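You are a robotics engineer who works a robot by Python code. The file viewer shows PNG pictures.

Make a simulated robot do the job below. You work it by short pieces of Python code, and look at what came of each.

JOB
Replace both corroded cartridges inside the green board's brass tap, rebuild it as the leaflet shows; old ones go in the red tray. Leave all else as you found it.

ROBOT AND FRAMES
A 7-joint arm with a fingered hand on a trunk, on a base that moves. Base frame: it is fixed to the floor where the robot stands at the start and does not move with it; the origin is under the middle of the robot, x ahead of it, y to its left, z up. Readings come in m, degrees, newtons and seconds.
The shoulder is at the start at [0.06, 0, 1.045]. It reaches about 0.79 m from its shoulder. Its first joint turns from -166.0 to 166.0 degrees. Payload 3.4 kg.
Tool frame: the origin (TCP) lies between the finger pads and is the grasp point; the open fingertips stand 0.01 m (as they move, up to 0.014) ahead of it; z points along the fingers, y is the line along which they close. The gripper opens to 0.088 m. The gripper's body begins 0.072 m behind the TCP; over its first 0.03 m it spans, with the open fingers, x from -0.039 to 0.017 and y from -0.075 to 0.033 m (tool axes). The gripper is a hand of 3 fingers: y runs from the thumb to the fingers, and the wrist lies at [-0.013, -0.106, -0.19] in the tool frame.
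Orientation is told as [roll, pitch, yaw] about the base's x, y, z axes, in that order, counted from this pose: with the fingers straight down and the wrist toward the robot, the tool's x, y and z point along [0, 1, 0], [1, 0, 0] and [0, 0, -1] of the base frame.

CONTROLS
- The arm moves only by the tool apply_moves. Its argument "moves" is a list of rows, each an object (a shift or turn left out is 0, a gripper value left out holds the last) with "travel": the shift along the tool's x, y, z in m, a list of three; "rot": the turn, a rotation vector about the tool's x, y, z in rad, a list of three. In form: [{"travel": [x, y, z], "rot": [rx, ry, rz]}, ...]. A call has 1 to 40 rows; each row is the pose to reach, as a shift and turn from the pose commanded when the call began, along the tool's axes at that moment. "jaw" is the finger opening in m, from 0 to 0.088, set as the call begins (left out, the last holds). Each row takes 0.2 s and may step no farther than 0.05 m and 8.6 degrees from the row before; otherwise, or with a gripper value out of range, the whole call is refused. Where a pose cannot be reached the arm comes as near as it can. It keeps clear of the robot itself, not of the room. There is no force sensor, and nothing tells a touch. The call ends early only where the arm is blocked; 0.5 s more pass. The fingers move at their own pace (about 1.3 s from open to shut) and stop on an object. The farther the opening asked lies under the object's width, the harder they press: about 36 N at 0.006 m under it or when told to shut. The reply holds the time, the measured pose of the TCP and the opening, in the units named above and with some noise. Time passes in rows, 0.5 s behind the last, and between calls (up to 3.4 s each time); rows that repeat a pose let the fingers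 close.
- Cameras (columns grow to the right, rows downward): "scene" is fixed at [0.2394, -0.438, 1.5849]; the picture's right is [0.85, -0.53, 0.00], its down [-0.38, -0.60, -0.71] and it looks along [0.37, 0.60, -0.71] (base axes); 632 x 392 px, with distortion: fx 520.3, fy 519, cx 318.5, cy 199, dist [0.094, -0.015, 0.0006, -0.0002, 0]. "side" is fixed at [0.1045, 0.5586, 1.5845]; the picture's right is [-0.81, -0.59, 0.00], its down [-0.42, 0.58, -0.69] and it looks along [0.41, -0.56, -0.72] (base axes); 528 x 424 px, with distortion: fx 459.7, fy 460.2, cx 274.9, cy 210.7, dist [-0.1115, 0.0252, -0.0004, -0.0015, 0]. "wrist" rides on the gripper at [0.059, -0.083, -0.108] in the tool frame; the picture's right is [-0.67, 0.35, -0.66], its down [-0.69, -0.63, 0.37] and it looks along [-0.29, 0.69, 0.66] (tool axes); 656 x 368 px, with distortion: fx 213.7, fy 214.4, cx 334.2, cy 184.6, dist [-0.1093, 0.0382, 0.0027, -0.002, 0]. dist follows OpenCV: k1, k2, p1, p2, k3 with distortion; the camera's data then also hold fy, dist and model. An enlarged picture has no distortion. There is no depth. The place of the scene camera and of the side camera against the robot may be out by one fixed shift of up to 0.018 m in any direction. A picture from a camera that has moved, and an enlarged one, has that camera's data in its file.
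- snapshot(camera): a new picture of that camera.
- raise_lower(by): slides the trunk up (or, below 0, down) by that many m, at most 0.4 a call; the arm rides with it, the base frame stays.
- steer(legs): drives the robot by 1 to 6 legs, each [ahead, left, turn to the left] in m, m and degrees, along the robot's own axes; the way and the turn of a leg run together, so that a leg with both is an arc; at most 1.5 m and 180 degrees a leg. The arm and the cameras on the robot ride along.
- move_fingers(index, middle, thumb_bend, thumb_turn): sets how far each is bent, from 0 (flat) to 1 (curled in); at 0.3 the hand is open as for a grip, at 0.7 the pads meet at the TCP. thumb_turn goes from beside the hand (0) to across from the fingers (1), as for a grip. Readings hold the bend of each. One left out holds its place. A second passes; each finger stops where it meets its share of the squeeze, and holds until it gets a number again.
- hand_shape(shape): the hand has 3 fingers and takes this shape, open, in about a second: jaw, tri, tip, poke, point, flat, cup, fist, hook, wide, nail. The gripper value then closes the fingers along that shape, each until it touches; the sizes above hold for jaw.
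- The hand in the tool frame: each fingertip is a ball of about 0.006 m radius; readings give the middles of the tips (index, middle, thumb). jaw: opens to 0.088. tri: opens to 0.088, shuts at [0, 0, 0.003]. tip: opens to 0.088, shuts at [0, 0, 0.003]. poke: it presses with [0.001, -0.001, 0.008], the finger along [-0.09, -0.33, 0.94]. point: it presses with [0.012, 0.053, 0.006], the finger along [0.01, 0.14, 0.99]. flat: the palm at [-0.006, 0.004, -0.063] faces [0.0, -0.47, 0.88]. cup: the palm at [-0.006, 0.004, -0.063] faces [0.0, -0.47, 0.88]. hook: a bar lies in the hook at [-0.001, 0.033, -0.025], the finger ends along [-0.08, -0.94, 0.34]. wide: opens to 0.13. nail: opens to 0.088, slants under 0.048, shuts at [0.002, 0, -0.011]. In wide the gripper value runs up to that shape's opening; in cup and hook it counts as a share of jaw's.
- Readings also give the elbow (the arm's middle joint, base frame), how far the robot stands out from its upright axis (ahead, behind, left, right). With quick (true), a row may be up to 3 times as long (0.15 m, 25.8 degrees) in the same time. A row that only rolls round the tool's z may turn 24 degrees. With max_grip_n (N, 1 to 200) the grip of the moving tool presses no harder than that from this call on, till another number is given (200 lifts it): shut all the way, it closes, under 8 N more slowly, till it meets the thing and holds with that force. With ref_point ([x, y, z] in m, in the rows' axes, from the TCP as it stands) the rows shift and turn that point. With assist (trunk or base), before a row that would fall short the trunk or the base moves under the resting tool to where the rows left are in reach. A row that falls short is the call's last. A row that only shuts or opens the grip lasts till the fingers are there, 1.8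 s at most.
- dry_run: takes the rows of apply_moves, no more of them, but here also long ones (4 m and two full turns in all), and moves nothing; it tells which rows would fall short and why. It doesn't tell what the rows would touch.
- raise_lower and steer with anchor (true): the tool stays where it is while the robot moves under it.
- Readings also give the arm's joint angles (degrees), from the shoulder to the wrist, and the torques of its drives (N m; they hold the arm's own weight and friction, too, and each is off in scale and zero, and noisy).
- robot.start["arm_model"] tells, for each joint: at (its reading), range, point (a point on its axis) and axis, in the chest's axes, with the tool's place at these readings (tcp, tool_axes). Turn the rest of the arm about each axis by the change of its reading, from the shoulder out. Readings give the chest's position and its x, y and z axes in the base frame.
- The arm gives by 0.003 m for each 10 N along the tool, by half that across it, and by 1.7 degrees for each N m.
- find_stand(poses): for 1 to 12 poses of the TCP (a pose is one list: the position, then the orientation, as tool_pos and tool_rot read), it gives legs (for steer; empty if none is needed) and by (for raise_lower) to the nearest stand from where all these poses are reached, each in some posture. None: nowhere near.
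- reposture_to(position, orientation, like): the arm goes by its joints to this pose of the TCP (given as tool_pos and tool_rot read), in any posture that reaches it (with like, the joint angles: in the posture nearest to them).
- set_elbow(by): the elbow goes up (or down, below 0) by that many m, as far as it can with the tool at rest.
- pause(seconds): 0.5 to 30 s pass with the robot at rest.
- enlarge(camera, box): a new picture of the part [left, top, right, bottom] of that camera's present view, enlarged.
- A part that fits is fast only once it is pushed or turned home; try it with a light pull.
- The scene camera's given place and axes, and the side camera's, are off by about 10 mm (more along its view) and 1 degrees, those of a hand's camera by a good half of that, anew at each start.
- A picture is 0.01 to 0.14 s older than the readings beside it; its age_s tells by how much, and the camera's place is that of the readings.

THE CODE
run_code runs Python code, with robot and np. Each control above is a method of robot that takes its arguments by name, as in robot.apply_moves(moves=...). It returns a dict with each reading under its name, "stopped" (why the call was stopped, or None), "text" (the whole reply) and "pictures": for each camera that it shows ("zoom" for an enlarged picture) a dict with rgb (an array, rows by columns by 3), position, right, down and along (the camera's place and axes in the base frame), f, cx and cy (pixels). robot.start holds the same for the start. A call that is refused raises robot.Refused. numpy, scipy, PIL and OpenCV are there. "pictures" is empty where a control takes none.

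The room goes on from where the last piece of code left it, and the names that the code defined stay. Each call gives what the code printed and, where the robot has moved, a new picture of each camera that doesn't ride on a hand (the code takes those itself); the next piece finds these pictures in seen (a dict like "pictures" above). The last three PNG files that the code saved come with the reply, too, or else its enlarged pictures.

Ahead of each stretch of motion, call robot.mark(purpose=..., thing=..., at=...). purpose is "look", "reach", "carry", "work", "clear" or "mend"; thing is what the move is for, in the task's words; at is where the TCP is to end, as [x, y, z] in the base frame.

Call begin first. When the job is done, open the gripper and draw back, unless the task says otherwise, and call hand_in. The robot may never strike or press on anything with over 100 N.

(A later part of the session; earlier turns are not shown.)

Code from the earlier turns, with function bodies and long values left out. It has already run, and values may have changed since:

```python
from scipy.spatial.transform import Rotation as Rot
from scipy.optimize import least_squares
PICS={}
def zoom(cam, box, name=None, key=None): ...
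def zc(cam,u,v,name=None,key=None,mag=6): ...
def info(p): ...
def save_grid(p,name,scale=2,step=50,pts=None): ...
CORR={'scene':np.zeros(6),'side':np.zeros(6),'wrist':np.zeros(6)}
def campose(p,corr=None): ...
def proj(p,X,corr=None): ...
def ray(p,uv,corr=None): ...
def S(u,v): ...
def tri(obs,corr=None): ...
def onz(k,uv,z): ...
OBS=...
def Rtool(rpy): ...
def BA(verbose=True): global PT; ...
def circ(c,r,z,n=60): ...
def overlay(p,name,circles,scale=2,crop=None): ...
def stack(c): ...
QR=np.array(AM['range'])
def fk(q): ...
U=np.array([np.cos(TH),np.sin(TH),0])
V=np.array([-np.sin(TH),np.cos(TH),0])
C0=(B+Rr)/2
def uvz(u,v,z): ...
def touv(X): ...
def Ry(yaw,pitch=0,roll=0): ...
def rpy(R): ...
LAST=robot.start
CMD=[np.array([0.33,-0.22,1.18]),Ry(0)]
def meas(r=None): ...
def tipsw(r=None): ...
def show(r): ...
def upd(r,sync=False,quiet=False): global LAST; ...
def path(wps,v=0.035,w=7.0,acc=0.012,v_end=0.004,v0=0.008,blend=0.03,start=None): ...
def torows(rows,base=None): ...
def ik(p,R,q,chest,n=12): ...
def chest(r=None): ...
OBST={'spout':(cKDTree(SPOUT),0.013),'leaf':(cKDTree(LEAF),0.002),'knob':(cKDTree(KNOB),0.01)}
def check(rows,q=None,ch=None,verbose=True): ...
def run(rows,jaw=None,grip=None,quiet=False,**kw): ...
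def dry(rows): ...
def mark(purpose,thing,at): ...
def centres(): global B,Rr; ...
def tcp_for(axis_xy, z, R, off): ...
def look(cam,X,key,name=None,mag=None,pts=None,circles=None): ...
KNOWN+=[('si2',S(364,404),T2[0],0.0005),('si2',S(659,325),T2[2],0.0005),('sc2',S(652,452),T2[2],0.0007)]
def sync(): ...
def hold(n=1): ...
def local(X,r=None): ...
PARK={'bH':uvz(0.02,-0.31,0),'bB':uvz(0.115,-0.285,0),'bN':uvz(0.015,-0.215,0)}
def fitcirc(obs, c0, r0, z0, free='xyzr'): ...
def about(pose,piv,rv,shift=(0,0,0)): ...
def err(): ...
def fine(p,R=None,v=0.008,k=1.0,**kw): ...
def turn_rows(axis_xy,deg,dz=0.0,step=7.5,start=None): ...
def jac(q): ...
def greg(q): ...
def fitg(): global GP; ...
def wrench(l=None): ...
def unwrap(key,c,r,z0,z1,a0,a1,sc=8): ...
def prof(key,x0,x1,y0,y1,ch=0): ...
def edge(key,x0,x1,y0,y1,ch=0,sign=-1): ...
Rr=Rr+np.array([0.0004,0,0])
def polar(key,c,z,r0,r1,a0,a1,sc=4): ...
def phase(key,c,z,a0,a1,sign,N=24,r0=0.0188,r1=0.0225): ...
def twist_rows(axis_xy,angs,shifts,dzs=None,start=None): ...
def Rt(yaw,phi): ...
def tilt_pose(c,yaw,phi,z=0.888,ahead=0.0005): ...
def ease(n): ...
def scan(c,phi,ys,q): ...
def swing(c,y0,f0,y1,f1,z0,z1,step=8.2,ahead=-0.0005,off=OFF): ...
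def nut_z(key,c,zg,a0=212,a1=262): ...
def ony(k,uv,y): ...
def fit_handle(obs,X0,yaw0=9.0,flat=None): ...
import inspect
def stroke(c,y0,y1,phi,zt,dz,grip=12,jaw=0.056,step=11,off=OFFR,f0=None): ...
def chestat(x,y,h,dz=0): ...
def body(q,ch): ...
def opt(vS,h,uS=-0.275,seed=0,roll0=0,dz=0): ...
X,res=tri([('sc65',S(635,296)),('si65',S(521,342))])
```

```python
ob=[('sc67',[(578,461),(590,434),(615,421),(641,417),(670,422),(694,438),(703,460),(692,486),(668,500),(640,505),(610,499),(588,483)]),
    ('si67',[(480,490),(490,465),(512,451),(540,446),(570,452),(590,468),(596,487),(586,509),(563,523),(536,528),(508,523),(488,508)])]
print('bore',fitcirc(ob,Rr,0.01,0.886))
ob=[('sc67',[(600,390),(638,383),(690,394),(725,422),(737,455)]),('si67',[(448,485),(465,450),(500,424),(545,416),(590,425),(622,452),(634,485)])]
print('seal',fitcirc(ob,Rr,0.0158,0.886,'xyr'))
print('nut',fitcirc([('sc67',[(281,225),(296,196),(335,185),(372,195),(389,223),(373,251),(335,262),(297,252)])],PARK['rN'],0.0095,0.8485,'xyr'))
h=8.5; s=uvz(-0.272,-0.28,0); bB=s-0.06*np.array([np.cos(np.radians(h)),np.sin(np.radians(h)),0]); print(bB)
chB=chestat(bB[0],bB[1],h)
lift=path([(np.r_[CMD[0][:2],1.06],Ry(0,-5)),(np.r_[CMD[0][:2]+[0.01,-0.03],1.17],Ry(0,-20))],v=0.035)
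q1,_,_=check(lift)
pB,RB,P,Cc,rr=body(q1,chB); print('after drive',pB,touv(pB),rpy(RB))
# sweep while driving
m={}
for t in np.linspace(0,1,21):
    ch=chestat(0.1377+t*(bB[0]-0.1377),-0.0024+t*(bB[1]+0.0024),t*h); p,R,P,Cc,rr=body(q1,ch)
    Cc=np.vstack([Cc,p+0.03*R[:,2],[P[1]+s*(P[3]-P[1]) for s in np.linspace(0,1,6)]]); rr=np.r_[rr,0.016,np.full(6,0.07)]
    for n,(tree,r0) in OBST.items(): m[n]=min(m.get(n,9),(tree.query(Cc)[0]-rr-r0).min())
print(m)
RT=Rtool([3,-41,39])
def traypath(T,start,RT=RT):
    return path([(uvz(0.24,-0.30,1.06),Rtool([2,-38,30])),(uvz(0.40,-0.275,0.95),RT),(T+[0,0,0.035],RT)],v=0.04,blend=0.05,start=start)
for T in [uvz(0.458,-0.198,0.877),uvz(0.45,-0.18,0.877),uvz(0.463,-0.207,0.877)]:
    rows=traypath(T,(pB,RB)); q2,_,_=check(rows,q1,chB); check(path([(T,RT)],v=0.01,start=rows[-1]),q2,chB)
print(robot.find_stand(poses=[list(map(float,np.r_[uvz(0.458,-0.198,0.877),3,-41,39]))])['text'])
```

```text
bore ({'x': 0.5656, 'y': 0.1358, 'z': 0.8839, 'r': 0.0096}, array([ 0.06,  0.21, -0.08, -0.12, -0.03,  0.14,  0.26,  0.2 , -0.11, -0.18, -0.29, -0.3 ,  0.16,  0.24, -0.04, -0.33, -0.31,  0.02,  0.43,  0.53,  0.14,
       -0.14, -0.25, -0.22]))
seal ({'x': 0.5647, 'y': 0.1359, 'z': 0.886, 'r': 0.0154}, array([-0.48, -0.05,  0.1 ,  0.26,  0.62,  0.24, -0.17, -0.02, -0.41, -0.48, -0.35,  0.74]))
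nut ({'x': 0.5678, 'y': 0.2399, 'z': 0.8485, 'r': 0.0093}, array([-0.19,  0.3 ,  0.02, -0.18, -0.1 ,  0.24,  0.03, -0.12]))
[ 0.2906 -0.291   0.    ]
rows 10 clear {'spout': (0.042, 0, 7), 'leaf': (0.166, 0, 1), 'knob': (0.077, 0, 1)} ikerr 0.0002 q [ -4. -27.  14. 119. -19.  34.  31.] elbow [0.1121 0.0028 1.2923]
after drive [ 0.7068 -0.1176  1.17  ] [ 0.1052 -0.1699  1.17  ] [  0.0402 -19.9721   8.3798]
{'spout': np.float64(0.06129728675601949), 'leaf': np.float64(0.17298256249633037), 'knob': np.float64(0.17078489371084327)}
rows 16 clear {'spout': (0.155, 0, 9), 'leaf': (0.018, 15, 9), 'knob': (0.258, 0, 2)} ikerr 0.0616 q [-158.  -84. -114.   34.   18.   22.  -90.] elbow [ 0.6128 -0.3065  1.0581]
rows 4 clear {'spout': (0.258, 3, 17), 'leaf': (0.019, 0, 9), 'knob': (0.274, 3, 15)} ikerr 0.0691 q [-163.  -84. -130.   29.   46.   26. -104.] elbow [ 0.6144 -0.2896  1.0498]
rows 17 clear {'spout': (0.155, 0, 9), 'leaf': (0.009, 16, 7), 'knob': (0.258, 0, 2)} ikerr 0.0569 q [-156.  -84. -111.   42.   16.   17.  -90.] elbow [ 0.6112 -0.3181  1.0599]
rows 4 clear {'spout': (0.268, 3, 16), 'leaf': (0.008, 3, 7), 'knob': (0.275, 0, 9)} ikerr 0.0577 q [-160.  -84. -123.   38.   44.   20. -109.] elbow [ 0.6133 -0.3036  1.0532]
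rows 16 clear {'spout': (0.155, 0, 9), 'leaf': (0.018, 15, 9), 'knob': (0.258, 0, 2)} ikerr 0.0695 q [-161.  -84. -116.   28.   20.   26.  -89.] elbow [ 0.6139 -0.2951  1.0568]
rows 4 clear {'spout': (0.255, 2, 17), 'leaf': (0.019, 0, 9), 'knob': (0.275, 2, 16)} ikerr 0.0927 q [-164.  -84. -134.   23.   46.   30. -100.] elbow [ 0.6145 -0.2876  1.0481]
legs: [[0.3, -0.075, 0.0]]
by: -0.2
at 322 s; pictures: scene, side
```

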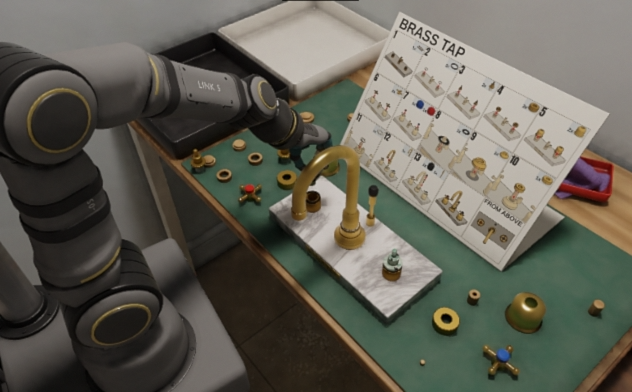

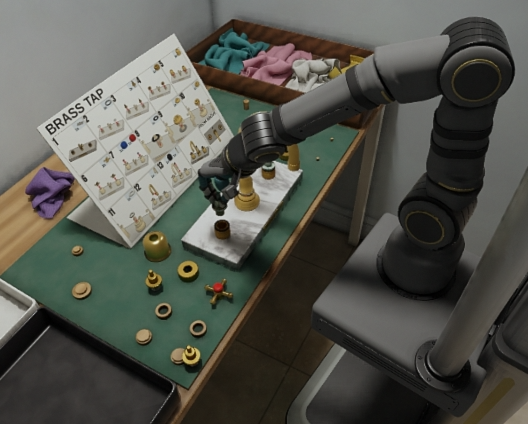

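```python
def sim(rows,q,ch):
    Q=[]
    for p,R in rows:
        q,e,_=ik(p,R,q,ch); Q.append(np.r_[q,e*1000])
    return np.round(np.array(Q))
def sweep(q1,b0,h0,b1,h1):
    m={}
    for t in np.linspace(0,1,21):
        ch=chestat(b0[0]+t*(b1[0]-b0[0]),b0[1]+t*(b1[1]-b0[1]),h0+t*(h1-h0)); p,R,P,Cc,rr=body(q1,ch)
        Cc=np.vstack([Cc,p+0.03*R[:,2],[P[1]+s*(P[3]-P[1]) for s in np.linspace(0,1,6)]]); rr=np.r_[rr,0.016,np.full(6,0.07)]
        for n,(tree,r0) in OBST.items(): m[n]=round(float(min(m.get(n,9),(tree.query(Cc)[0]-rr-r0).min())),3)
    return m
q0=np.array(LAST['joint angles'])
for name,wps in {'a':[(np.array([0.62,0.137,1.05]),Ry(0,-5)),(np.array([0.67,0.12,1.17]),Ry(0,-10))],
                 'b':[(np.array([0.63,0.137,1.05]),Ry(0,-5)),(np.array([0.68,0.13,1.165]),Ry(5,-12)),(np.array([0.68,0.0,1.165]),Ry(10,-15))]}.items():
    lift=path(wps,v=0.035); q1,_,_=check(lift); print(sim(lift,q0,chest())[::2])
    pB,RB,P,Cc,rr=body(q1,chB); print(name,'after drive',touv(pB),rpy(RB),sweep(q1,(0.1377,-0.0024),0,bB,h))
    T=uvz(0.458,-0.198,0.877)
    rows=path([(uvz(0.27,-0.32,1.08),Rtool([2,-32,28])),(uvz(0.40,-0.275,0.95),RT),(T+[0,0,0.035],RT)],v=0.04,blend=0.05,start=(pB,RB))
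    q2,_,_=check(rows,q1,chB); print(sim(rows,q1,chB)[::2]); check(path([(T,RT)],v=0.01,start=rows[-1]),q2,chB)
```

```text
rows 10 clear {'spout': (0.041, 0, 7), 'leaf': (0.16, 2, 1), 'knob': (0.075, 0, 1)} ikerr 0.0001 q [  1.   1.  19.  89. -19.  46.  25.] elbow [0.237  0.0121 1.3046]
[[  0.  -4.  25. 129. -34.  24.  53.   0.]
 [  0.  -4.  23. 120. -28.  29.  43.   0.]
 [  0.  -3.  21. 109. -23.  35.  35.   0.]
 [  1.  -2.  19.  98. -20.  41.  29.   0.]
 [  1.   0.  19.  91. -19.  45.  26.   0.]]
a after drive [ 0.2008 -0.1582  1.1699] [ 0.0418 -9.9745  8.389 ] {'spout': 0.12, 'leaf': 0.093, 'knob': 0.186}
rows 16 clear {'spout': (0.199, 0, 9), 'leaf': (0.018, 15, 9), 'knob': (0.256, 15, 16)} ikerr 0.0001 q [   6.   79.    4.   32.   94.   36. -106.] elbow [ 0.6137 -0.2628  1.0621]
[[   3.   -0.   18.   92.  -15.   41.   21.    0.]
 [   7.   -1.   11.  101.    9.   25.   -9.    0.]
 [  13.    5.    3.  105.   70.   25.  -79.    0.]
 [  20.   21.    3.   99.   95.   37. -111.    0.]
 [  19.   38.    5.   86.  101.   41. -121.    0.]
 [  16.   56.    6.   67.  101.   43. -121.    0.]
 [  11.   68.    6.   50.   99.   39. -116.    0.]
 [   7.   76.    5.   36.   95.   36. -109.    0.]]
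rows 4 clear {'spout': (0.231, 3, 17), 'leaf': (0.019, 0, 9), 'knob': (0.245, 3, 16)} ikerr 0.0002 q [   5.   86.    4.   24.   94.   36. -106.] elbow [ 0.6136 -0.2616  1.027 ]
rows 13 clear {'spout': (0.041, 0, 7), 'leaf': (0.152, 3, 1), 'knob': (0.075, 0, 1)} ikerr 0.0002 q [ 13.  -2.   5.  96.  22.  38. -29.] elbow [ 0.2232 -0.0002  1.3064]
[[  0.  -4.  25. 129. -35.  24.  53.   0.]
 [  0.  -3.  23. 119. -28.  29.  43.   0.]
 [  1.  -1.  21. 107. -23.  34.  34.   0.]
 [  2.   0.  19.  95. -16.  39.  22.   0.]
 [  7.  -2.  14.  94.   1.  37.  -1.   0.]
 [ 11.  -3.   8.  96.  16.  37. -21.   0.]
 [ 13.  -2.   5.  96.  22.  38. -29.   0.]]
b after drive [ 0.2107 -0.2782  1.1649] [  0.0332 -15.0046  18.3787] {'spout': 0.102, 'leaf': 0.098, 'knob': 0.179}
rows 14 clear {'spout': (0.232, 13, 17), 'leaf': (0.018, 13, 9), 'knob': (0.256, 13, 16)} ikerr 0.0001 q [   6.   79.    4.   32.   94.   36. -106.] elbow [ 0.6137 -0.2629  1.0621]
[[  13.   -2.    4.   98.   29.   35.  -36.    0.]
 [  16.    5.    1.  103.   67.   31.  -78.    0.]
 [  20.   21.    3.   99.   95.   38. -111.    0.]
 [  19.   38.    5.   86.  101.   41. -121.    0.]
 [  16.   56.    7.   67.  101.   42. -121.    0.]
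 [  11.   68.    7.   50.   99.   39. -116.    0.]
 [   7.   76.    5.   36.   95.   36. -109.    0.]]
rows 4 clear {'spout': (0.231, 3, 17), 'leaf': (0.019, 0, 9), 'knob': (0.245, 3, 16)} ikerr 0.0002 q [   5.   86.    4.   24.   94.   36. -106.] elbow [ 0.6136 -0.2616  1.027 ]
at 322 s; pictures: none, as the robot has not moved
```

```python
def prism_d(X):
    Y=np.atleast_2d(X)-C0; u=Y@U; v=Y@V; z=np.atleast_2d(X)[:,2]
    A=np.array([0.164,0.83]);Bk=np.array([0.36,0.83]);Tp=np.array([0.306,1.096]); Pq=np.c_[u,z]
    def seg(a,b):
        t=np.clip((Pq-a)@(b-a)/((b-a)@(b-a)),0,1); return np.linalg.norm(Pq-a-t[:,None]*(b-a),axis=1)
    cr=lambda a,b:(b[0]-a[0])*(Pq[:,1]-a[1])-(b[1]-a[1])*(Pq[:,0]-a[0])
    ins=(cr(A,Tp)<0)&(cr(Tp,Bk)<0)
    d2=np.where(ins,0,np.minimum(seg(A,Tp),seg(Tp,Bk))); dv=-0.21-v
    return np.where(ins,dv,np.hypot(d2,np.clip(dv,0,None)))
tw=np.array([0.81,0.585,0]); tl=np.array([-0.585,0.81,0]); TC=np.array([1.053,-0.137,0])
def opt2(dl,dw,zc_,qi,ch=chB):
    D=TC+dl*tl+dw*tw+[0,0,zc_]
    def cl(q):
        p,R,P,Cc,rr=body(q,ch); return p,R,prism_d(Cc)-rr,(Cc[1:,2]-rr[1:]-np.r_[0.835,0.835,0.845,0.845,np.full(13,0.84)])
    def res(q):
        p,R,d,dz_=cl(q); c=p+0.012*R[:,2]; m=np.minimum(q-QR[:,0],QR[:,1]-q)
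        return np.r_[(c-D)*1000,np.clip(0.045-d,0,None)*100,np.clip(0.015-dz_,0,None)*100,np.clip(25-m,0,None)*0.1,max(0,26-q[3])*0.5,(q[2]-4)*0.1]
    so=least_squares(res,qi); q=so.x; p,R,d,dz_=cl(q)
    print(dl,round(so.cost,1),np.round(q),np.round(touv(p),3),np.round(rpy(R)),'z',np.round(R[:,2],2),'d',round(d.min(),3),d.argmin(),'dz',round(dz_.min(),3),dz_.argmin()+1); return q,p,R
for dl in [0.025,0.055]:
    for q7 in [-106,-60,-20,20]:
        opt2(dl,0.042,0.87,np.array([5,86,4,26,80,30,q7]))
for q4 in [2,8,14,18,22,26,30]:
    P=fk(np.array([0,80,0,q4,0,0,0]))[2]; print(q4,round(np.linalg.norm(P[5]-P[1]),4))
```

```text
0.025 9.6 [   5.   85.    4.   25.   89.   40. -144.] [ 0.461 -0.201  0.878] [-43. -29.  80.] z [ 0.73  0.22 -0.64] d 0.02 7 dz 0.004 9
0.025 1.4 [ 5. 86.  4. 26. 75. 26.  7.] [ 0.465 -0.209  0.873] [ 74.  20. -24.] z [ 0.31  0.92 -0.25] d 0.035 9 dz 0.007 3
0.025 1.4 [ 5. 86.  4. 26. 75. 26.  7.] [ 0.465 -0.209  0.873] [ 74.  20. -24.] z [ 0.31  0.92 -0.25] d 0.035 9 dz 0.007 3
0.025 1.4 [ 5. 86.  4. 26. 75. 26.  7.] [ 0.465 -0.209  0.873] [ 74.  20. -24.] z [ 0.31  0.92 -0.25] d 0.035 9 dz 0.007 3
0.055 23.2 [   5.   86.    4.   24.   90.   45. -138.] [ 0.448 -0.176  0.878] [-37. -33.  81.] z [ 0.66  0.34 -0.67] d 0.008 9 dz 0.006 9
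0.055 7.3 [ 5. 86.  4. 25. 73. 32. 11.] [ 0.452 -0.183  0.873] [ 76.  24. -18.] z [ 0.21  0.95 -0.22] d 0.023 7 dz 0.003 3
0.055 7.3 [ 5. 86.  4. 25. 73. 32. 11.] [ 0.452 -0.183  0.873] [ 76.  24. -18.] z [ 0.21  0.95 -0.22] d 0.023 7 dz 0.003 3
0.055 7.3 [ 5. 86.  4. 25. 73. 32. 11.] [ 0.452 -0.183  0.873] [ 76.  24. -18.] z [ 0.21  0.95 -0.22] d 0.023 7 dz 0.003 3
2 0.5721
8 0.5744
14 0.5751
18 0.5748
22 0.5737
26 0.5719
30 0.5695
at 322 s; pictures: none, as the robot has not moved
```

```python
lift=path([(np.array([0.625,0.137,1.05]),Ry(0,-5)),(np.array([0.695,0.12,1.17]),Ry(0,-10))],v=0.035)
q1,_,_=check(lift); print(sweep(q1,(0.1377,-0.0024),0,bB,h))
pB,RB,P,Cc,rr=body(q1,chB)
RT=Rtool([74,22,-21]); T=uvz(0.456,-0.19,0.876)
def slerp(R0,R1,t): return Rot.from_rotvec(t*Rot.from_matrix(R1@R0.T).as_rotvec()).as_matrix()@R0
def chk2(rows,q,ch):
    m=(9,)
    for i,(p,R) in enumerate(rows):
        q,e,_=ik(p,R,q,ch); _,_,P,Cc,rr=body(q,ch); Cc=np.vstack([Cc,p+0.012*R[:,2],p+0.03*R[:,2]]); rr=np.r_[rr,0.016,0.011]
        d=prism_d(Cc)-rr
        if d.min()<m[0]: m=(round(float(d.min()),3),i,int(d.argmin()))
    print('prism',m,'q',np.round(q),'e',round(e,4)); return q
rows=path([(uvz(0.29,-0.31,1.09),slerp(RB,RT,0.5)),(uvz(0.44,-0.27,0.96),RT),(T+[0,0,0.03],RT)],v=0.04,blend=0.05,start=(pB,RB))
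print(sim(rows,q1,chB)[::2]); q2=chk2(rows,q1,chB); chk2(path([(T,RT)],v=0.01,start=rows[-1]),q2,chB)
r=run(lift)
```

```text
rows 10 clear {'spout': (0.041, 0, 7), 'leaf': (0.155, 3, 1), 'knob': (0.075, 0, 1)} ikerr 0.0001 q [  2.   7.  20.  83. -21.  47.  25.] elbow [0.2627 0.0116 1.2997]
{'spout': 0.135, 'leaf': 0.071, 'knob': 0.195}
[[  3.   7.  19.  84. -18.  45.  24.   0.]
 [ 10.   8.  17.  86.  -3.  40.  18.   0.]
 [ 20.  12.  17.  87.  17.  36.   7.   0.]
 [ 28.  20.  18.  84.  32.  37.  -1.   0.]
 [ 29.  33.  20.  77.  40.  34.   1.   0.]
 [ 27.  47.  22.  67.  45.  31.   5.   0.]
 [ 22.  63.  23.  51.  49.  30.  11.   0.]
 [ 16.  74.  23.  40.  51.  27.  13.   0.]
 [ 12.  78.  23.  36.  50.  25.  14.   0.]]
prism (0.024, 17, 7) q [11. 79. 23. 35. 50. 24. 15.] e 0.0002
prism (0.024, 3, 7) q [10. 85. 23. 29. 51. 25. 13.] e 0.0002
t 324.6 stop None pos [0.6957 0.1187 1.1681] rot [0.1, -9.9, 0.1] err mm [ 0.7 -1.3 -1.9] w 0.0095
  tips [[0.0055, 0.008, 0.0029], [-0.0092, 0.009, 0.004], [0.0007, -0.0137, 0.0022]] q [1.3, 6.8, 19.3, 82.8, -20.0, 46.6, 24.8] tq [0.33, -7.49, 0.07, -6.02, -0.14, -0.67, 0.04] elbow [0.2629, 0.0086, 1.2978]
at 325 s; pictures: scene, side
```

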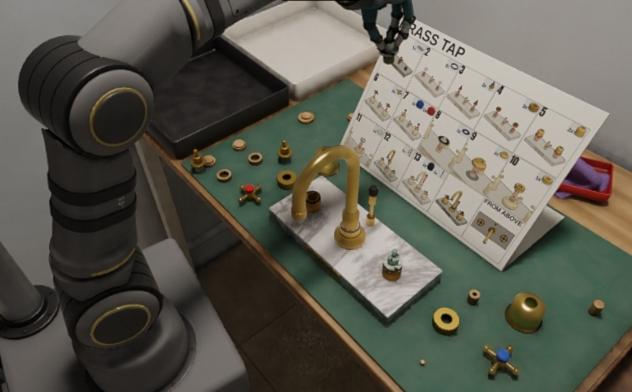

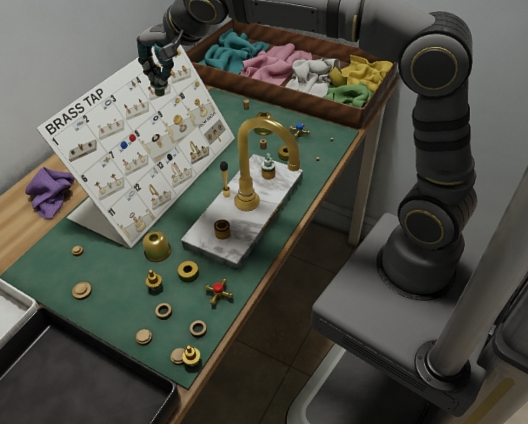

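```python
r=robot.steer(legs=[[0.131,-0.299,8.4]]); upd(r,sync=True); print(r['robot x, y, heading'],r['chest position'],r['text'][:400]); print('target',bB, touv(np.r_[r['robot x, y, heading'][:2],0]),touv(bB))
```

```text
t 327.0 stop None pos [ 0.8263 -0.0892  1.1689] rot [0.1, -10.0, 8.7] err mm [0. 0. 0.] w 0.0094
  tips [[0.0055, 0.008, 0.0029], [-0.0092, 0.009, 0.004], [0.0007, -0.0137, 0.0022]] q [1.3, 6.8, 19.3, 82.7, -20.0, 46.6, 24.8] tq [0.12, -8.01, 0.17, -5.88, -0.14, -0.61, 0.05] elbow [0.4171, -0.2596, 1.2986]
[0.2929, -0.2879, 8.6] [0.2943, -0.285, 1.0446] time_s: 327.0
tool_pos: [0.8263, -0.0892, 1.1689]
tool_rot: [0.1, -10.0, 8.7]
grip_width: 0.0094
shape: jaw
bend: [0.69, 0.67, 0.63, 1.0]
fingertips: [[0.0055, 0.008, 0.0029], [-0.0092, 0.009, 0.004], [0.0007, -0.0137, 0.0022]]
joint angles: [1.3, 6.8, 19.3, 82.7, -20.0, 46.6, 24.8]
joint torques: [0.12, -8.01, 0.17, -5.88, -0.14, -0.61, 0.05]
elbow: [0.4171, -0.2596, 1.2986]
trunk travel left (do
target [ 0.2906 -0.291   0.    ] [-0.3293 -0.2772  0.    ] [-0.332 -0.28   0.   ]
at 327 s; pictures: scene, side
```

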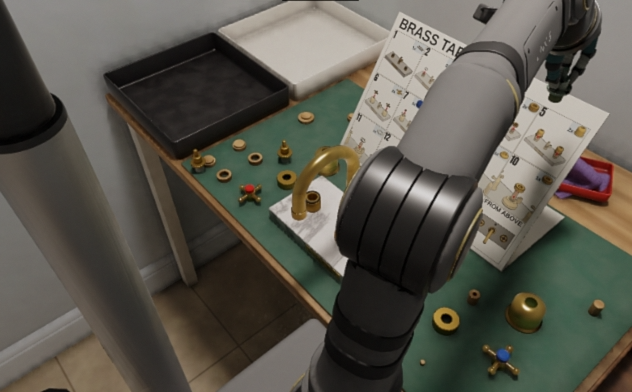

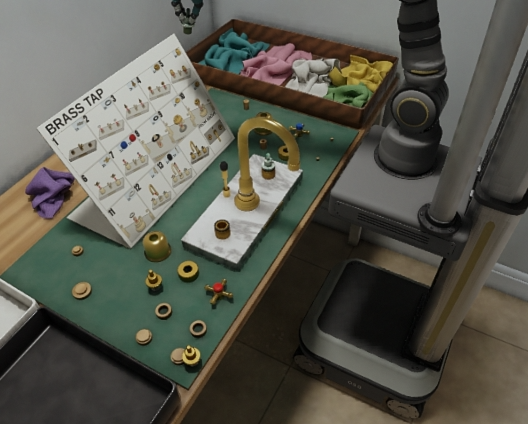

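```python
pm,Rm=meas(); Xc=pm+Rm@[-0.001,0,0.0365]
p=look('scene',Xc,'sc70','z1.png',pts=np.vstack([Xc,tipsw()]))
p=look('side',Xc,'si70','z2.png',pts=np.vstack([Xc,tipsw()]))
p=robot.snapshot(camera='wrist')['pictures']['wrist']; p['cam']='wrist'; PICS['w70']=p; save_grid(p,'z3.png')
RB=CMD[1]
rows=path([(uvz(0.29,-0.31,1.09),slerp(RB,RT,0.5)),(uvz(0.44,-0.27,0.96),RT),(T+[0,0,0.04],RT)],v=0.04,blend=0.05)
q2=chk2(rows,np.array(LAST['joint angles']),chest()); dry(rows+path([(T,RT)],v=0.01,start=rows[-1]))
```

```text
prism (0.025, 17, 7) q [11. 76. 22. 38. 53. 24. 13.] e 0.0001
dry: every row is in reach
fingertips at the last pose, as now bent (base frame): [[1.066, -0.084, 0.877], [1.061, -0.085, 0.864], [1.046, -0.079, 0.881]]
at 327 s; pictures: scene, side, z1.png, z2.png, z3.png
```

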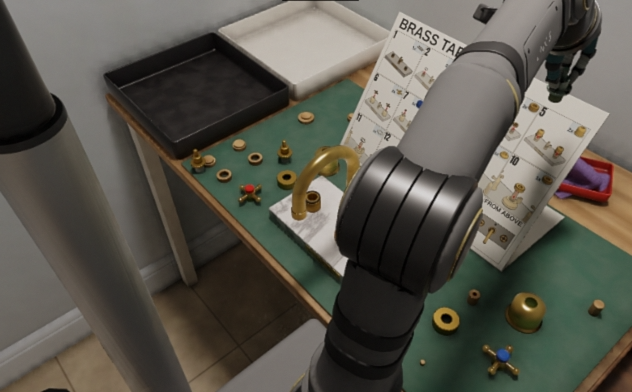

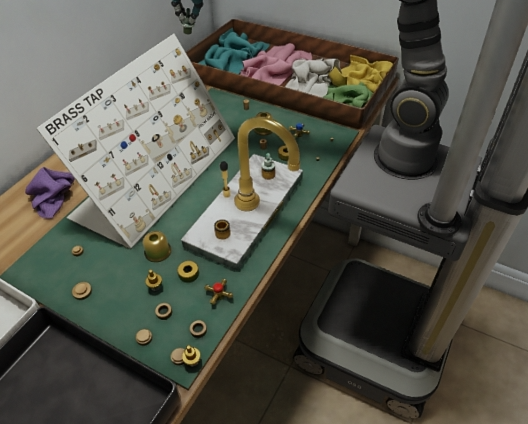

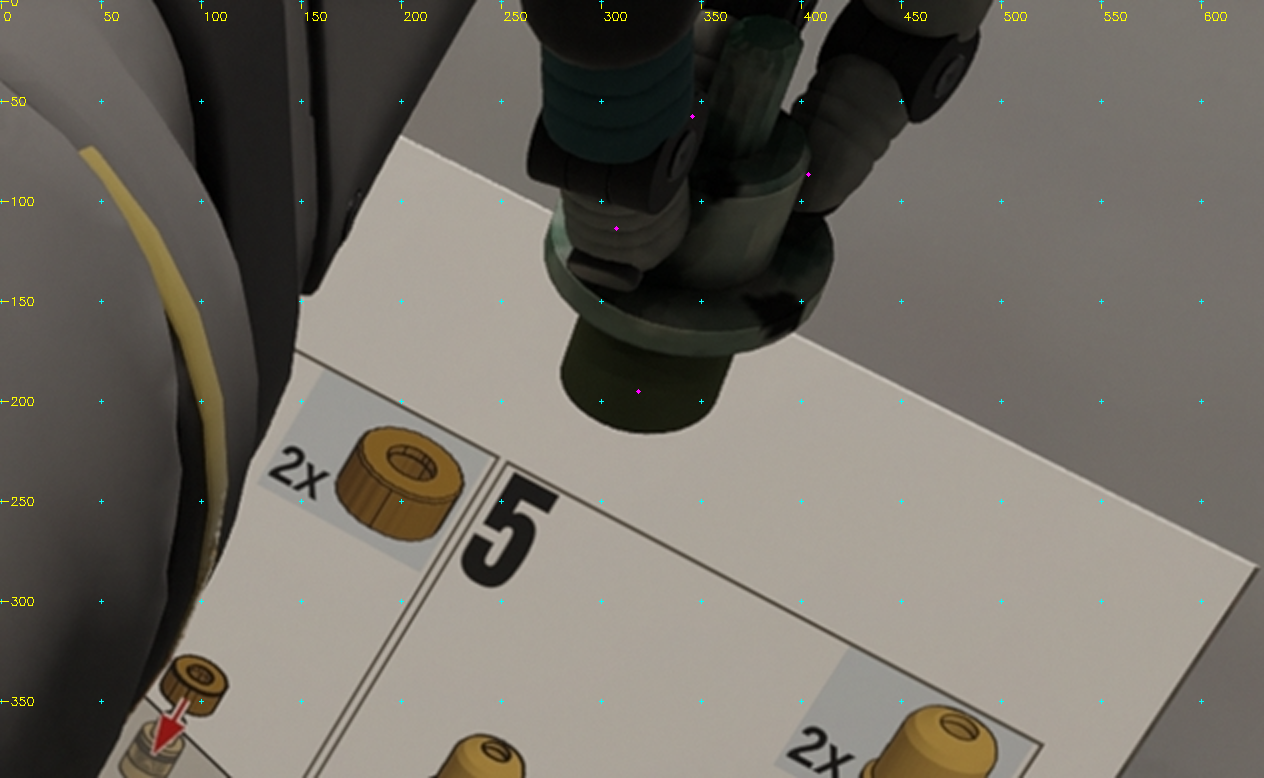

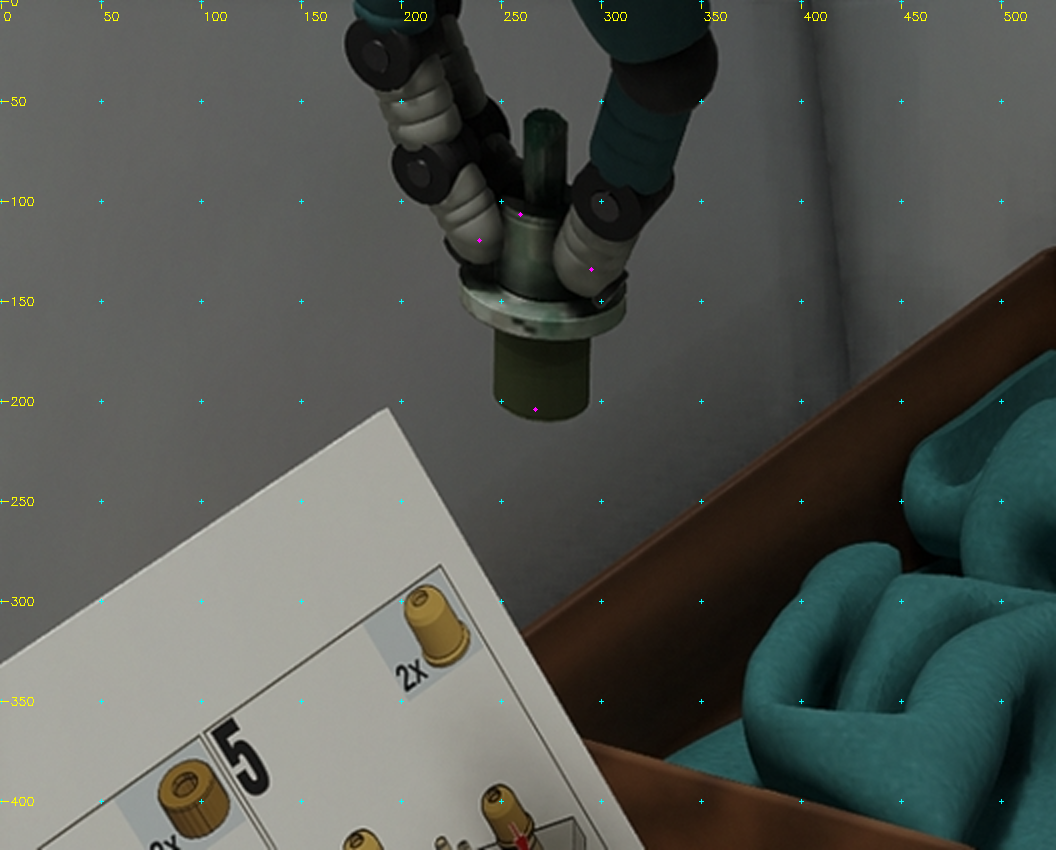

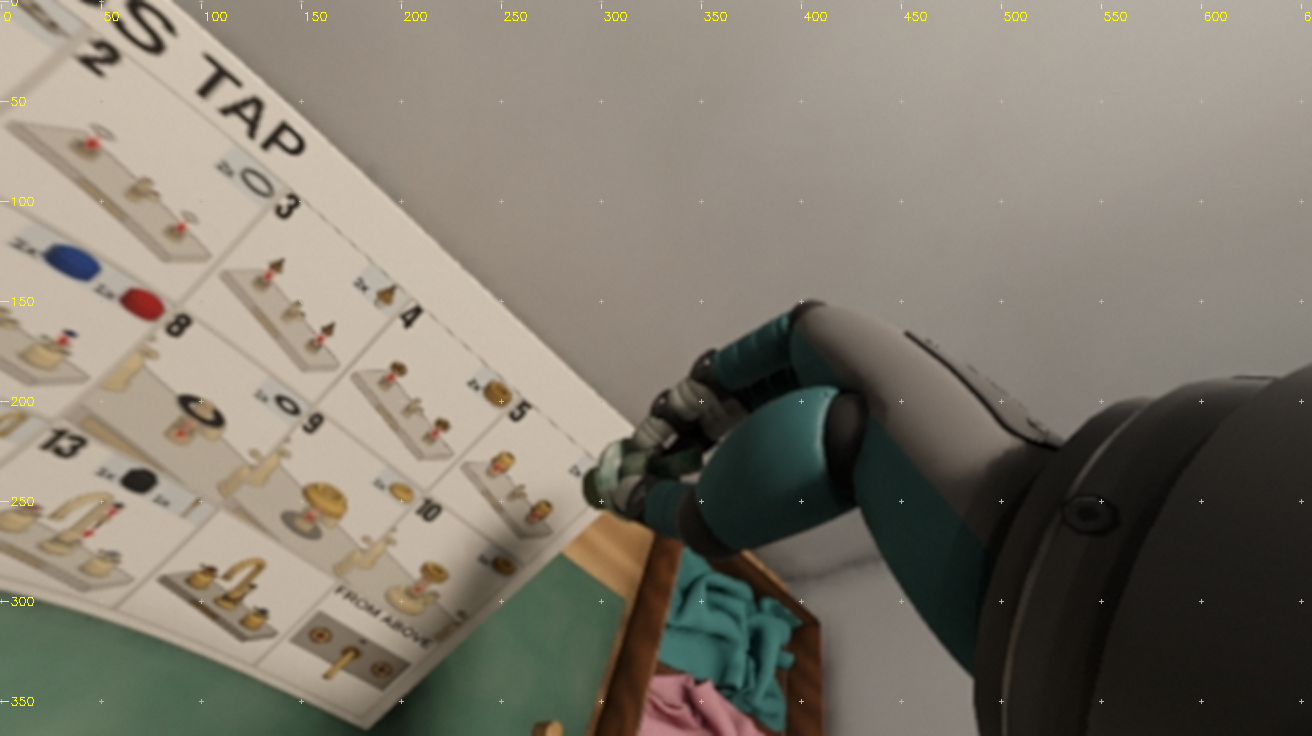

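```python
rows=path([(uvz(0.29,-0.315,1.09),slerp(RB,RT,0.5)),(uvz(0.45,-0.275,0.965),RT),(uvz(0.461,-0.205,0.925),RT)],v=0.04,blend=0.05)
q2=chk2(rows,np.array(LAST['joint angles']),chest())
r=run(rows)
p=look('scene',[1.05,-0.1,0.88],'sc71','z1.png',mag=4)
p=robot.snapshot(camera='wrist')['pictures']['wrist']; p['cam']='wrist'; PICS['w71f']=p; save_grid(p,'z2.png')
p=look('wrist',[1.05,-0.06,0.85],'w71','z3.png',mag=2)
```

```text
prism (0.033, 4, 19) q [11. 78. 19. 32. 50. 28. 18.] e 0.0001
t 331.1 stop None pos [ 1.0643 -0.0986  0.925 ] rot [74.1, 22.1, -20.9] err mm [0.4 1.3 0. ] w 0.0092
  tips [[0.0047, 0.0063, 0.0037], [-0.0103, 0.01, 0.0029], [0.0014, -0.0121, 0.002]] q [10.8, 77.9, 19.6, 31.8, 49.1, 27.8, 19.3] tq [0.22, -16.44, 1.78, -5.34, 0.37, -0.25, -0.04] elbow [0.6169, -0.28, 1.0685]
at 331 s; pictures: scene, side, z1.png, z2.png, z3.png
```

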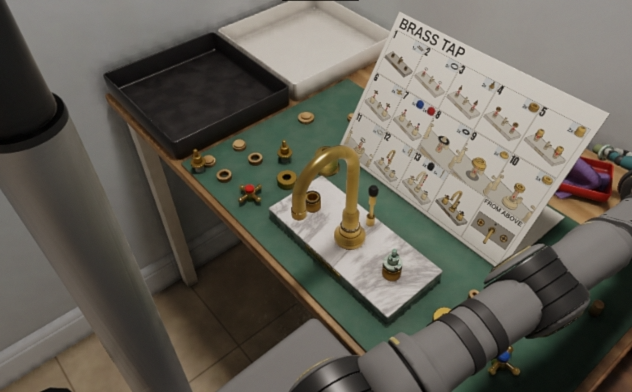

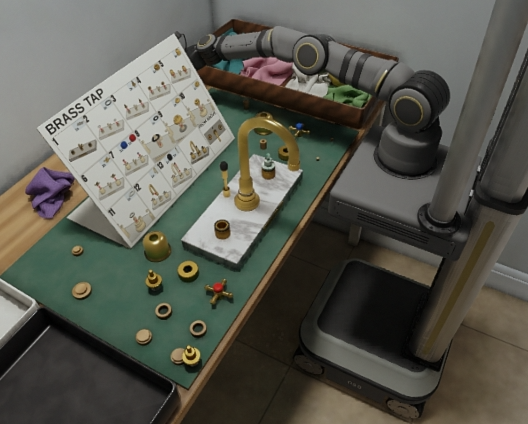

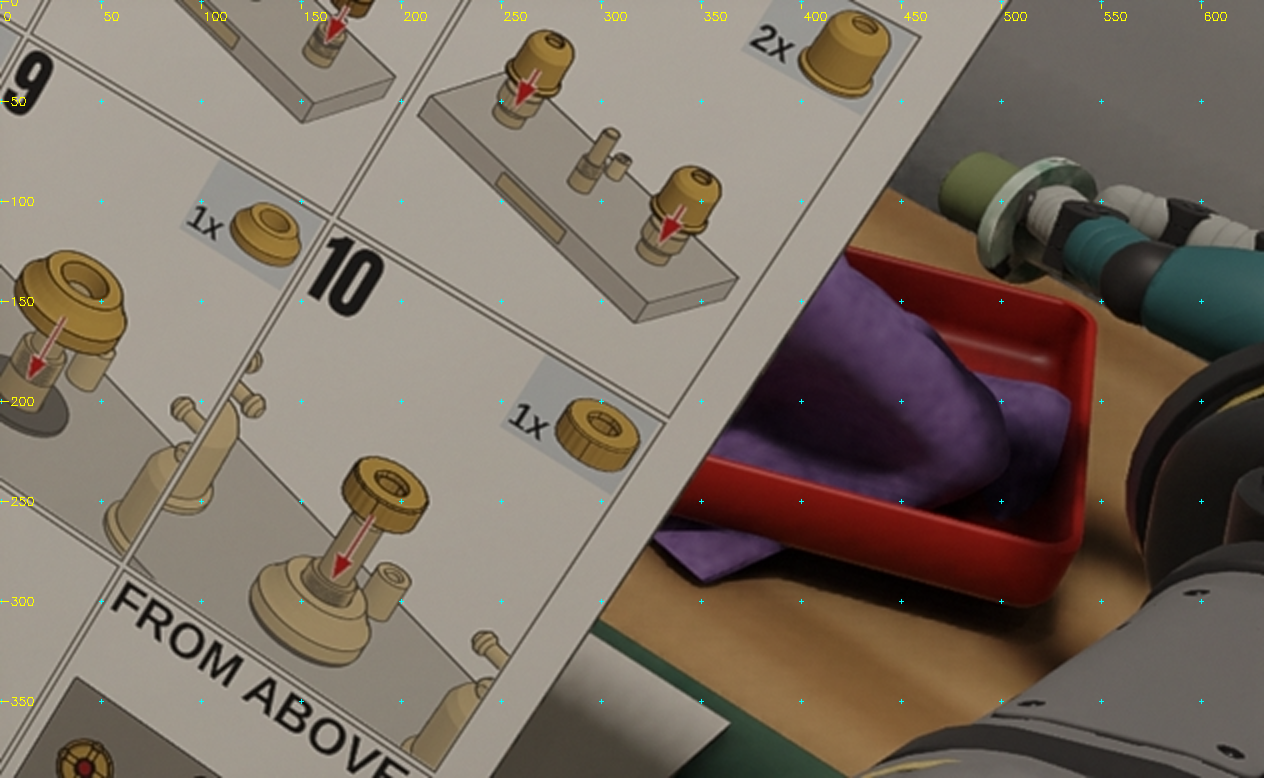

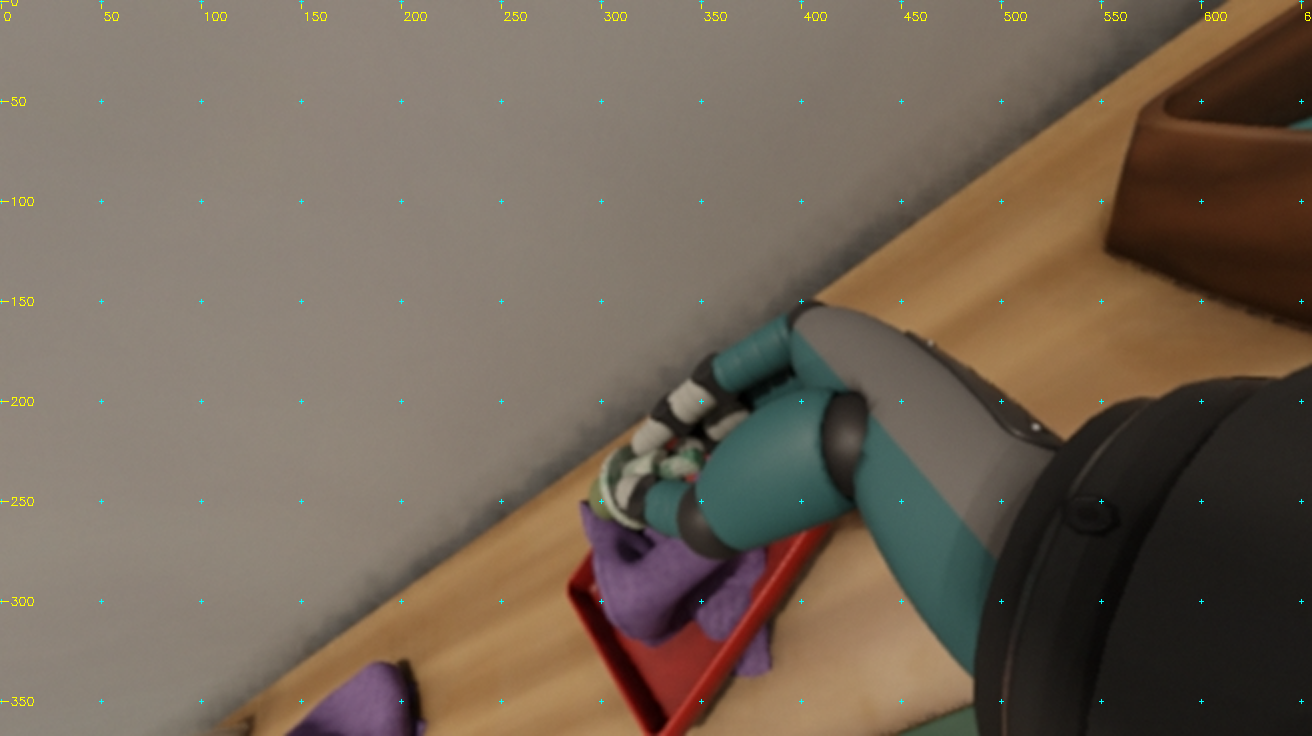

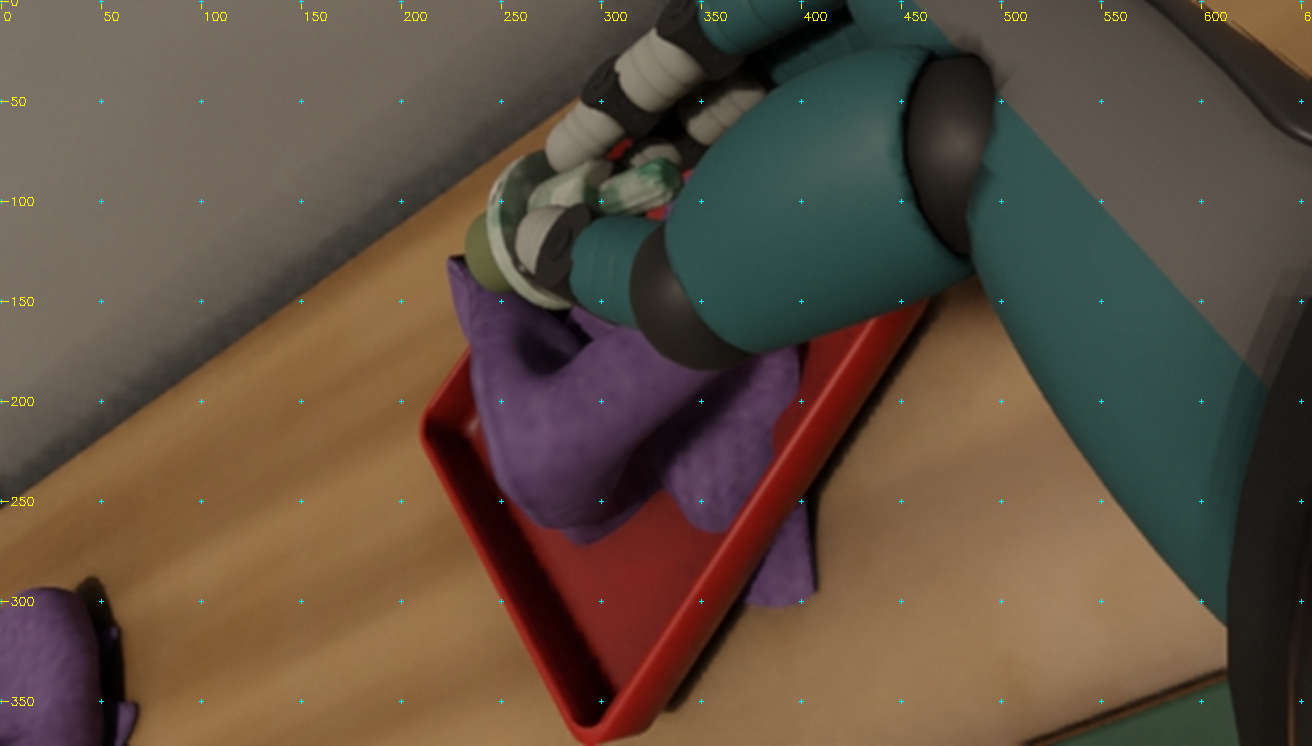

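```python
def tr(X): return np.round([(X-TC)@tl,(X-TC)@tw,X[2]],4)
for n,uv in [('far-left',(424,428)),('near-left',(590,742)),('near rim',(905,320))]:
    X=onz('w71',S(*uv),0.853); print(n,X,tr(X))
print('cloth corner',tri([('sc71',S(705,582)),('w71',S(817,592))]))
for n,uv in [('nr',(1075,548)),('fr',(1095,318)),('far rim',(850,248)),('near rim',(712,460))]:
    X=onz('sc71',S(*uv),0.853); print(n,X,tr(X))
for n,uv in [('ridge foot',(1007,450)),('flap',(1070,400)),('flap2',(1010,520))]:
    for z in (0.835,0.85,0.865): print(n,tr(onz('sc71',S(*uv),z)))
for n,uv in [('ridge',(640,340)),('ridge2',(540,450)),('low',(760,400))]:
    for z in (0.84,0.86,0.88): print(n,tr(onz('w71',S(*uv),z)))
pm,Rm=meas(); print('tcp',tr(pm),'stem',tr(pm-0.018*Rm[:,2]),'stub',tr(pm+0.0365*Rm[:,2]))
p=look('wrist',[1.06,-0.1,0.85],'w71b','z3.png',mag=3)
```

```text
far-left [1.0588 0.0182 0.853 ] [0.1224 0.0955 0.853 ]
near-left [ 0.9834 -0.0309  0.853 ] [0.1267 0.0057 0.853 ]
near rim [ 1.0426 -0.1283  0.853 ] [ 0.0131 -0.0034  0.853 ]
cloth corner (array([ 1.0007, -0.0812,  0.8259]), np.float64(0.0011386910887950634))
nr [ 1.0566 -0.1351  0.853 ] [-0.0005  0.004   0.853 ]
fr [ 1.1289 -0.0854  0.853 ] [-0.0026  0.0917  0.853 ]
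far rim [ 1.0981 -0.0344  0.853 ] [0.0567 0.0965 0.853 ]
near rim [ 1.0069 -0.068   0.853 ] [0.0829 0.003  0.853 ]
ridge foot [0.0105 0.0548 0.835 ]
ridge foot [0.0151 0.0369 0.85  ]
ridge foot [0.0197 0.019  0.865 ]
flap [-0.0036  0.0798  0.835 ]
flap [0.0013 0.0614 0.85  ]
flap [0.0062 0.043  0.865 ]
flap2 [0.0088 0.0291 0.835 ]
flap2 [0.0134 0.0117 0.85  ]
flap2 [ 0.018  -0.0057  0.865 ]
ridge [0.0613 0.0582 0.84  ]
ridge [0.0561 0.0456 0.86  ]
ridge [0.0509 0.033  0.88  ]
ridge2 [0.1036 0.0659 0.84  ]
ridge2 [0.0942 0.0525 0.86  ]
ridge2 [0.0848 0.0392 0.88  ]
low [0.0505 0.0201 0.84  ]
low [0.0463 0.0113 0.86  ]
low [0.0422 0.0025 0.88  ]
tcp [0.0245 0.0316 0.925 ] stem [0.0135 0.0182 0.9296] stub [0.0469 0.0589 0.9157]
at 331 s; pictures: z3.png
```

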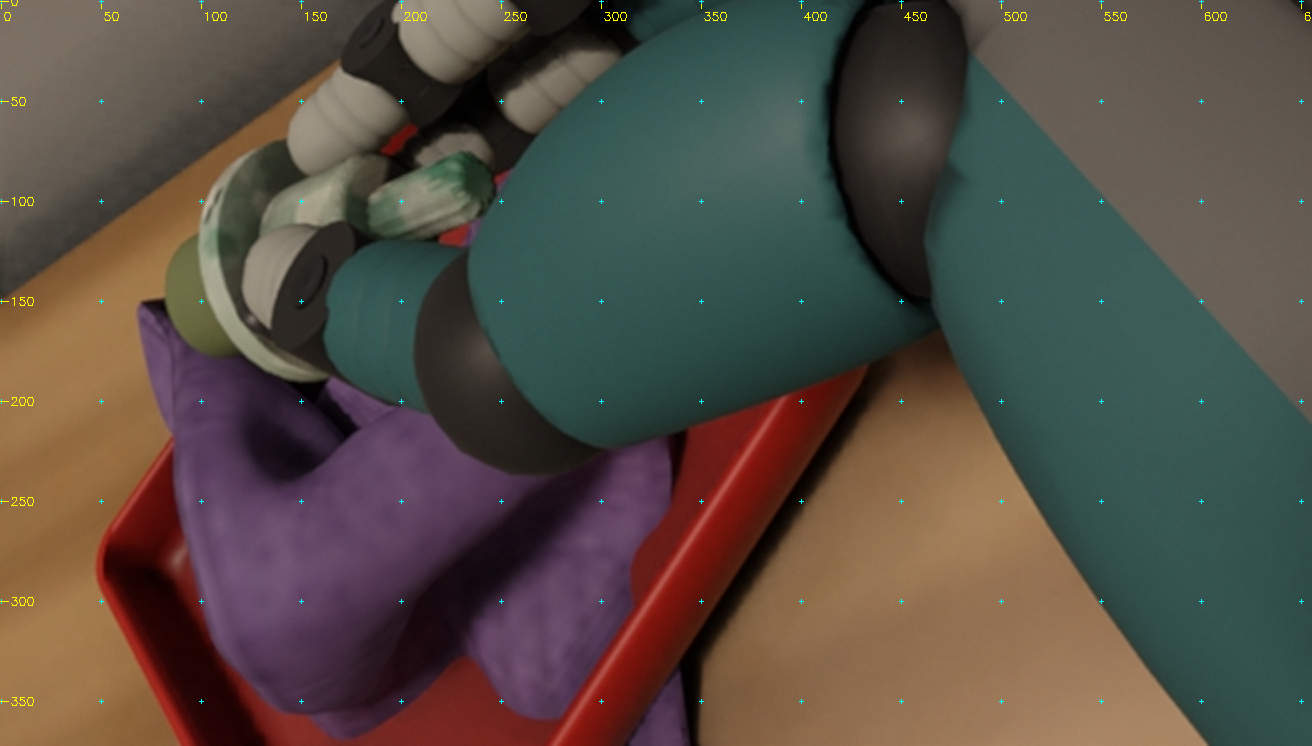

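```python
cs=[TC+a*tl+b*tw+[0,0,0.853] for a,b in [(0,0.003),(0.125,0.004),(0.123,0.096),(-0.002,0.093)]]
RIM=np.vstack([[cs[i]+t*(cs[(i+1)%4]-cs[i]) for t in np.linspace(0,1,60)] for i in range(4)])
from scipy.spatial import cKDTree
rimT=cKDTree(RIM)
FS=[];FR=[]
for x in (0.006,-0.011):
    for (y,z,r_) in [(0.012,0.003,.007),(0.022,0.003,.007),(0.024,-0.012,.009),(0.032,-0.014,.009),(0.036,-0.035,.01),(0.042,-0.035,.01),(0.036,-0.06,.012)]: FS.append([x*1.15 if z<-0.02 else x,y,z]); FR.append(r_)
for (y,z,r_) in [(-0.014,0.003,.007),(-0.023,0.003,.007),(-0.03,-0.012,.009),(-0.038,-0.035,.011),(-0.035,-0.06,.016)]: FS.append([0,y,z]); FR.append(r_)
for a in [(-0.02,0.015,-0.08),(-0.02,-0.02,-0.09),(-0.02,-0.055,-0.1)]: FS.append(a); FR.append(0.02)
FS=np.array(FS);FR=np.array(FR)
def evalT(T,R,q=None):
    q,e,_=ik(T,R,np.array(LAST['joint angles']) if q is None else q,chest(),n=40); _,_,P,Cc,rr=body(q,chest()); d=prism_d(Cc)-rr
    F=T+FS@R.T; dr=rimT.query(F)[0]-FR-0.002
    return round(d.min(),3),int(d.argmin()),round(dr.min(),3),int(dr.argmin()),round((Cc[5:,2]-rr[5:]).min(),3),np.round(q),round(e,4)
for dl,dw,z in [(0.036,0.038,0.878),(0.045,0.036,0.876)]:
  T=TC+dl*tl+dw*tw+[0,0,z]
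  for e3 in ([74,22,-21],[68,12,-21],[62,8,-20],[66,12,-26],[58,4,-20]):
    print(dl,e3,evalT(T,Rtool(e3)))
```

```text
0.036 [74, 22, -21] (np.float64(0.025), 7, np.float64(-0.003), 10, np.float64(0.86), array([ 9., 86., 21., 25., 50., 27., 16.]), np.float64(0.0001))
0.036 [68, 12, -21] (np.float64(0.008), 9, np.float64(0.003), 10, np.float64(0.87), array([11., 83., 26., 33., 50., 19., -0.]), np.float64(0.0))
0.036 [62, 8, -20] (np.float64(0.003), 9, np.float64(0.006), 10, np.float64(0.88), array([ 8., 82., 21., 31., 46., 20.,  2.]), np.float64(0.0001))
0.036 [66, 12, -26] (np.float64(0.002), 9, np.float64(0.003), 10, np.float64(0.873), array([11., 78., 27., 41., 51., 11.,  0.]), np.float64(0.0))
0.036 [58, 4, -20] (np.float64(-0.003), 9, np.float64(0.01), 10, np.float64(0.886), array([ 8., 79., 20., 35., 45., 17., -1.]), np.float64(0.0))
0.045 [74, 22, -21] (np.float64(0.017), 7, np.float64(-0.005), 11, np.float64(0.857), array([11., 83., 25., 33., 52., 23., 10.]), np.float64(0.0))
0.045 [68, 12, -21] (np.float64(-0.001), 9, np.float64(0.005), 10, np.float64(0.868), array([13., 81., 30., 39., 52., 16., -6.]), np.float64(0.0))
0.045 [62, 8, -20] (np.float64(-0.005), 9, np.float64(0.007), 10, np.float64(0.878), array([10., 79., 24., 38., 48., 17., -3.]), np.float64(0.0))
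0.045 [66, 12, -26] (np.float64(-0.006), 9, np.float64(0.005), 10, np.float64(0.871), array([13., 77., 32., 46., 52.,  8., -5.]), np.float64(0.0001))
0.045 [58, 4, -20] (np.float64(-0.009), 9, np.float64(0.01), 10, np.float64(0.884), array([10., 77., 24., 40., 46., 13., -5.]), np.float64(0.0))
at 331 s; pictures: none, as the robot has not moved
```

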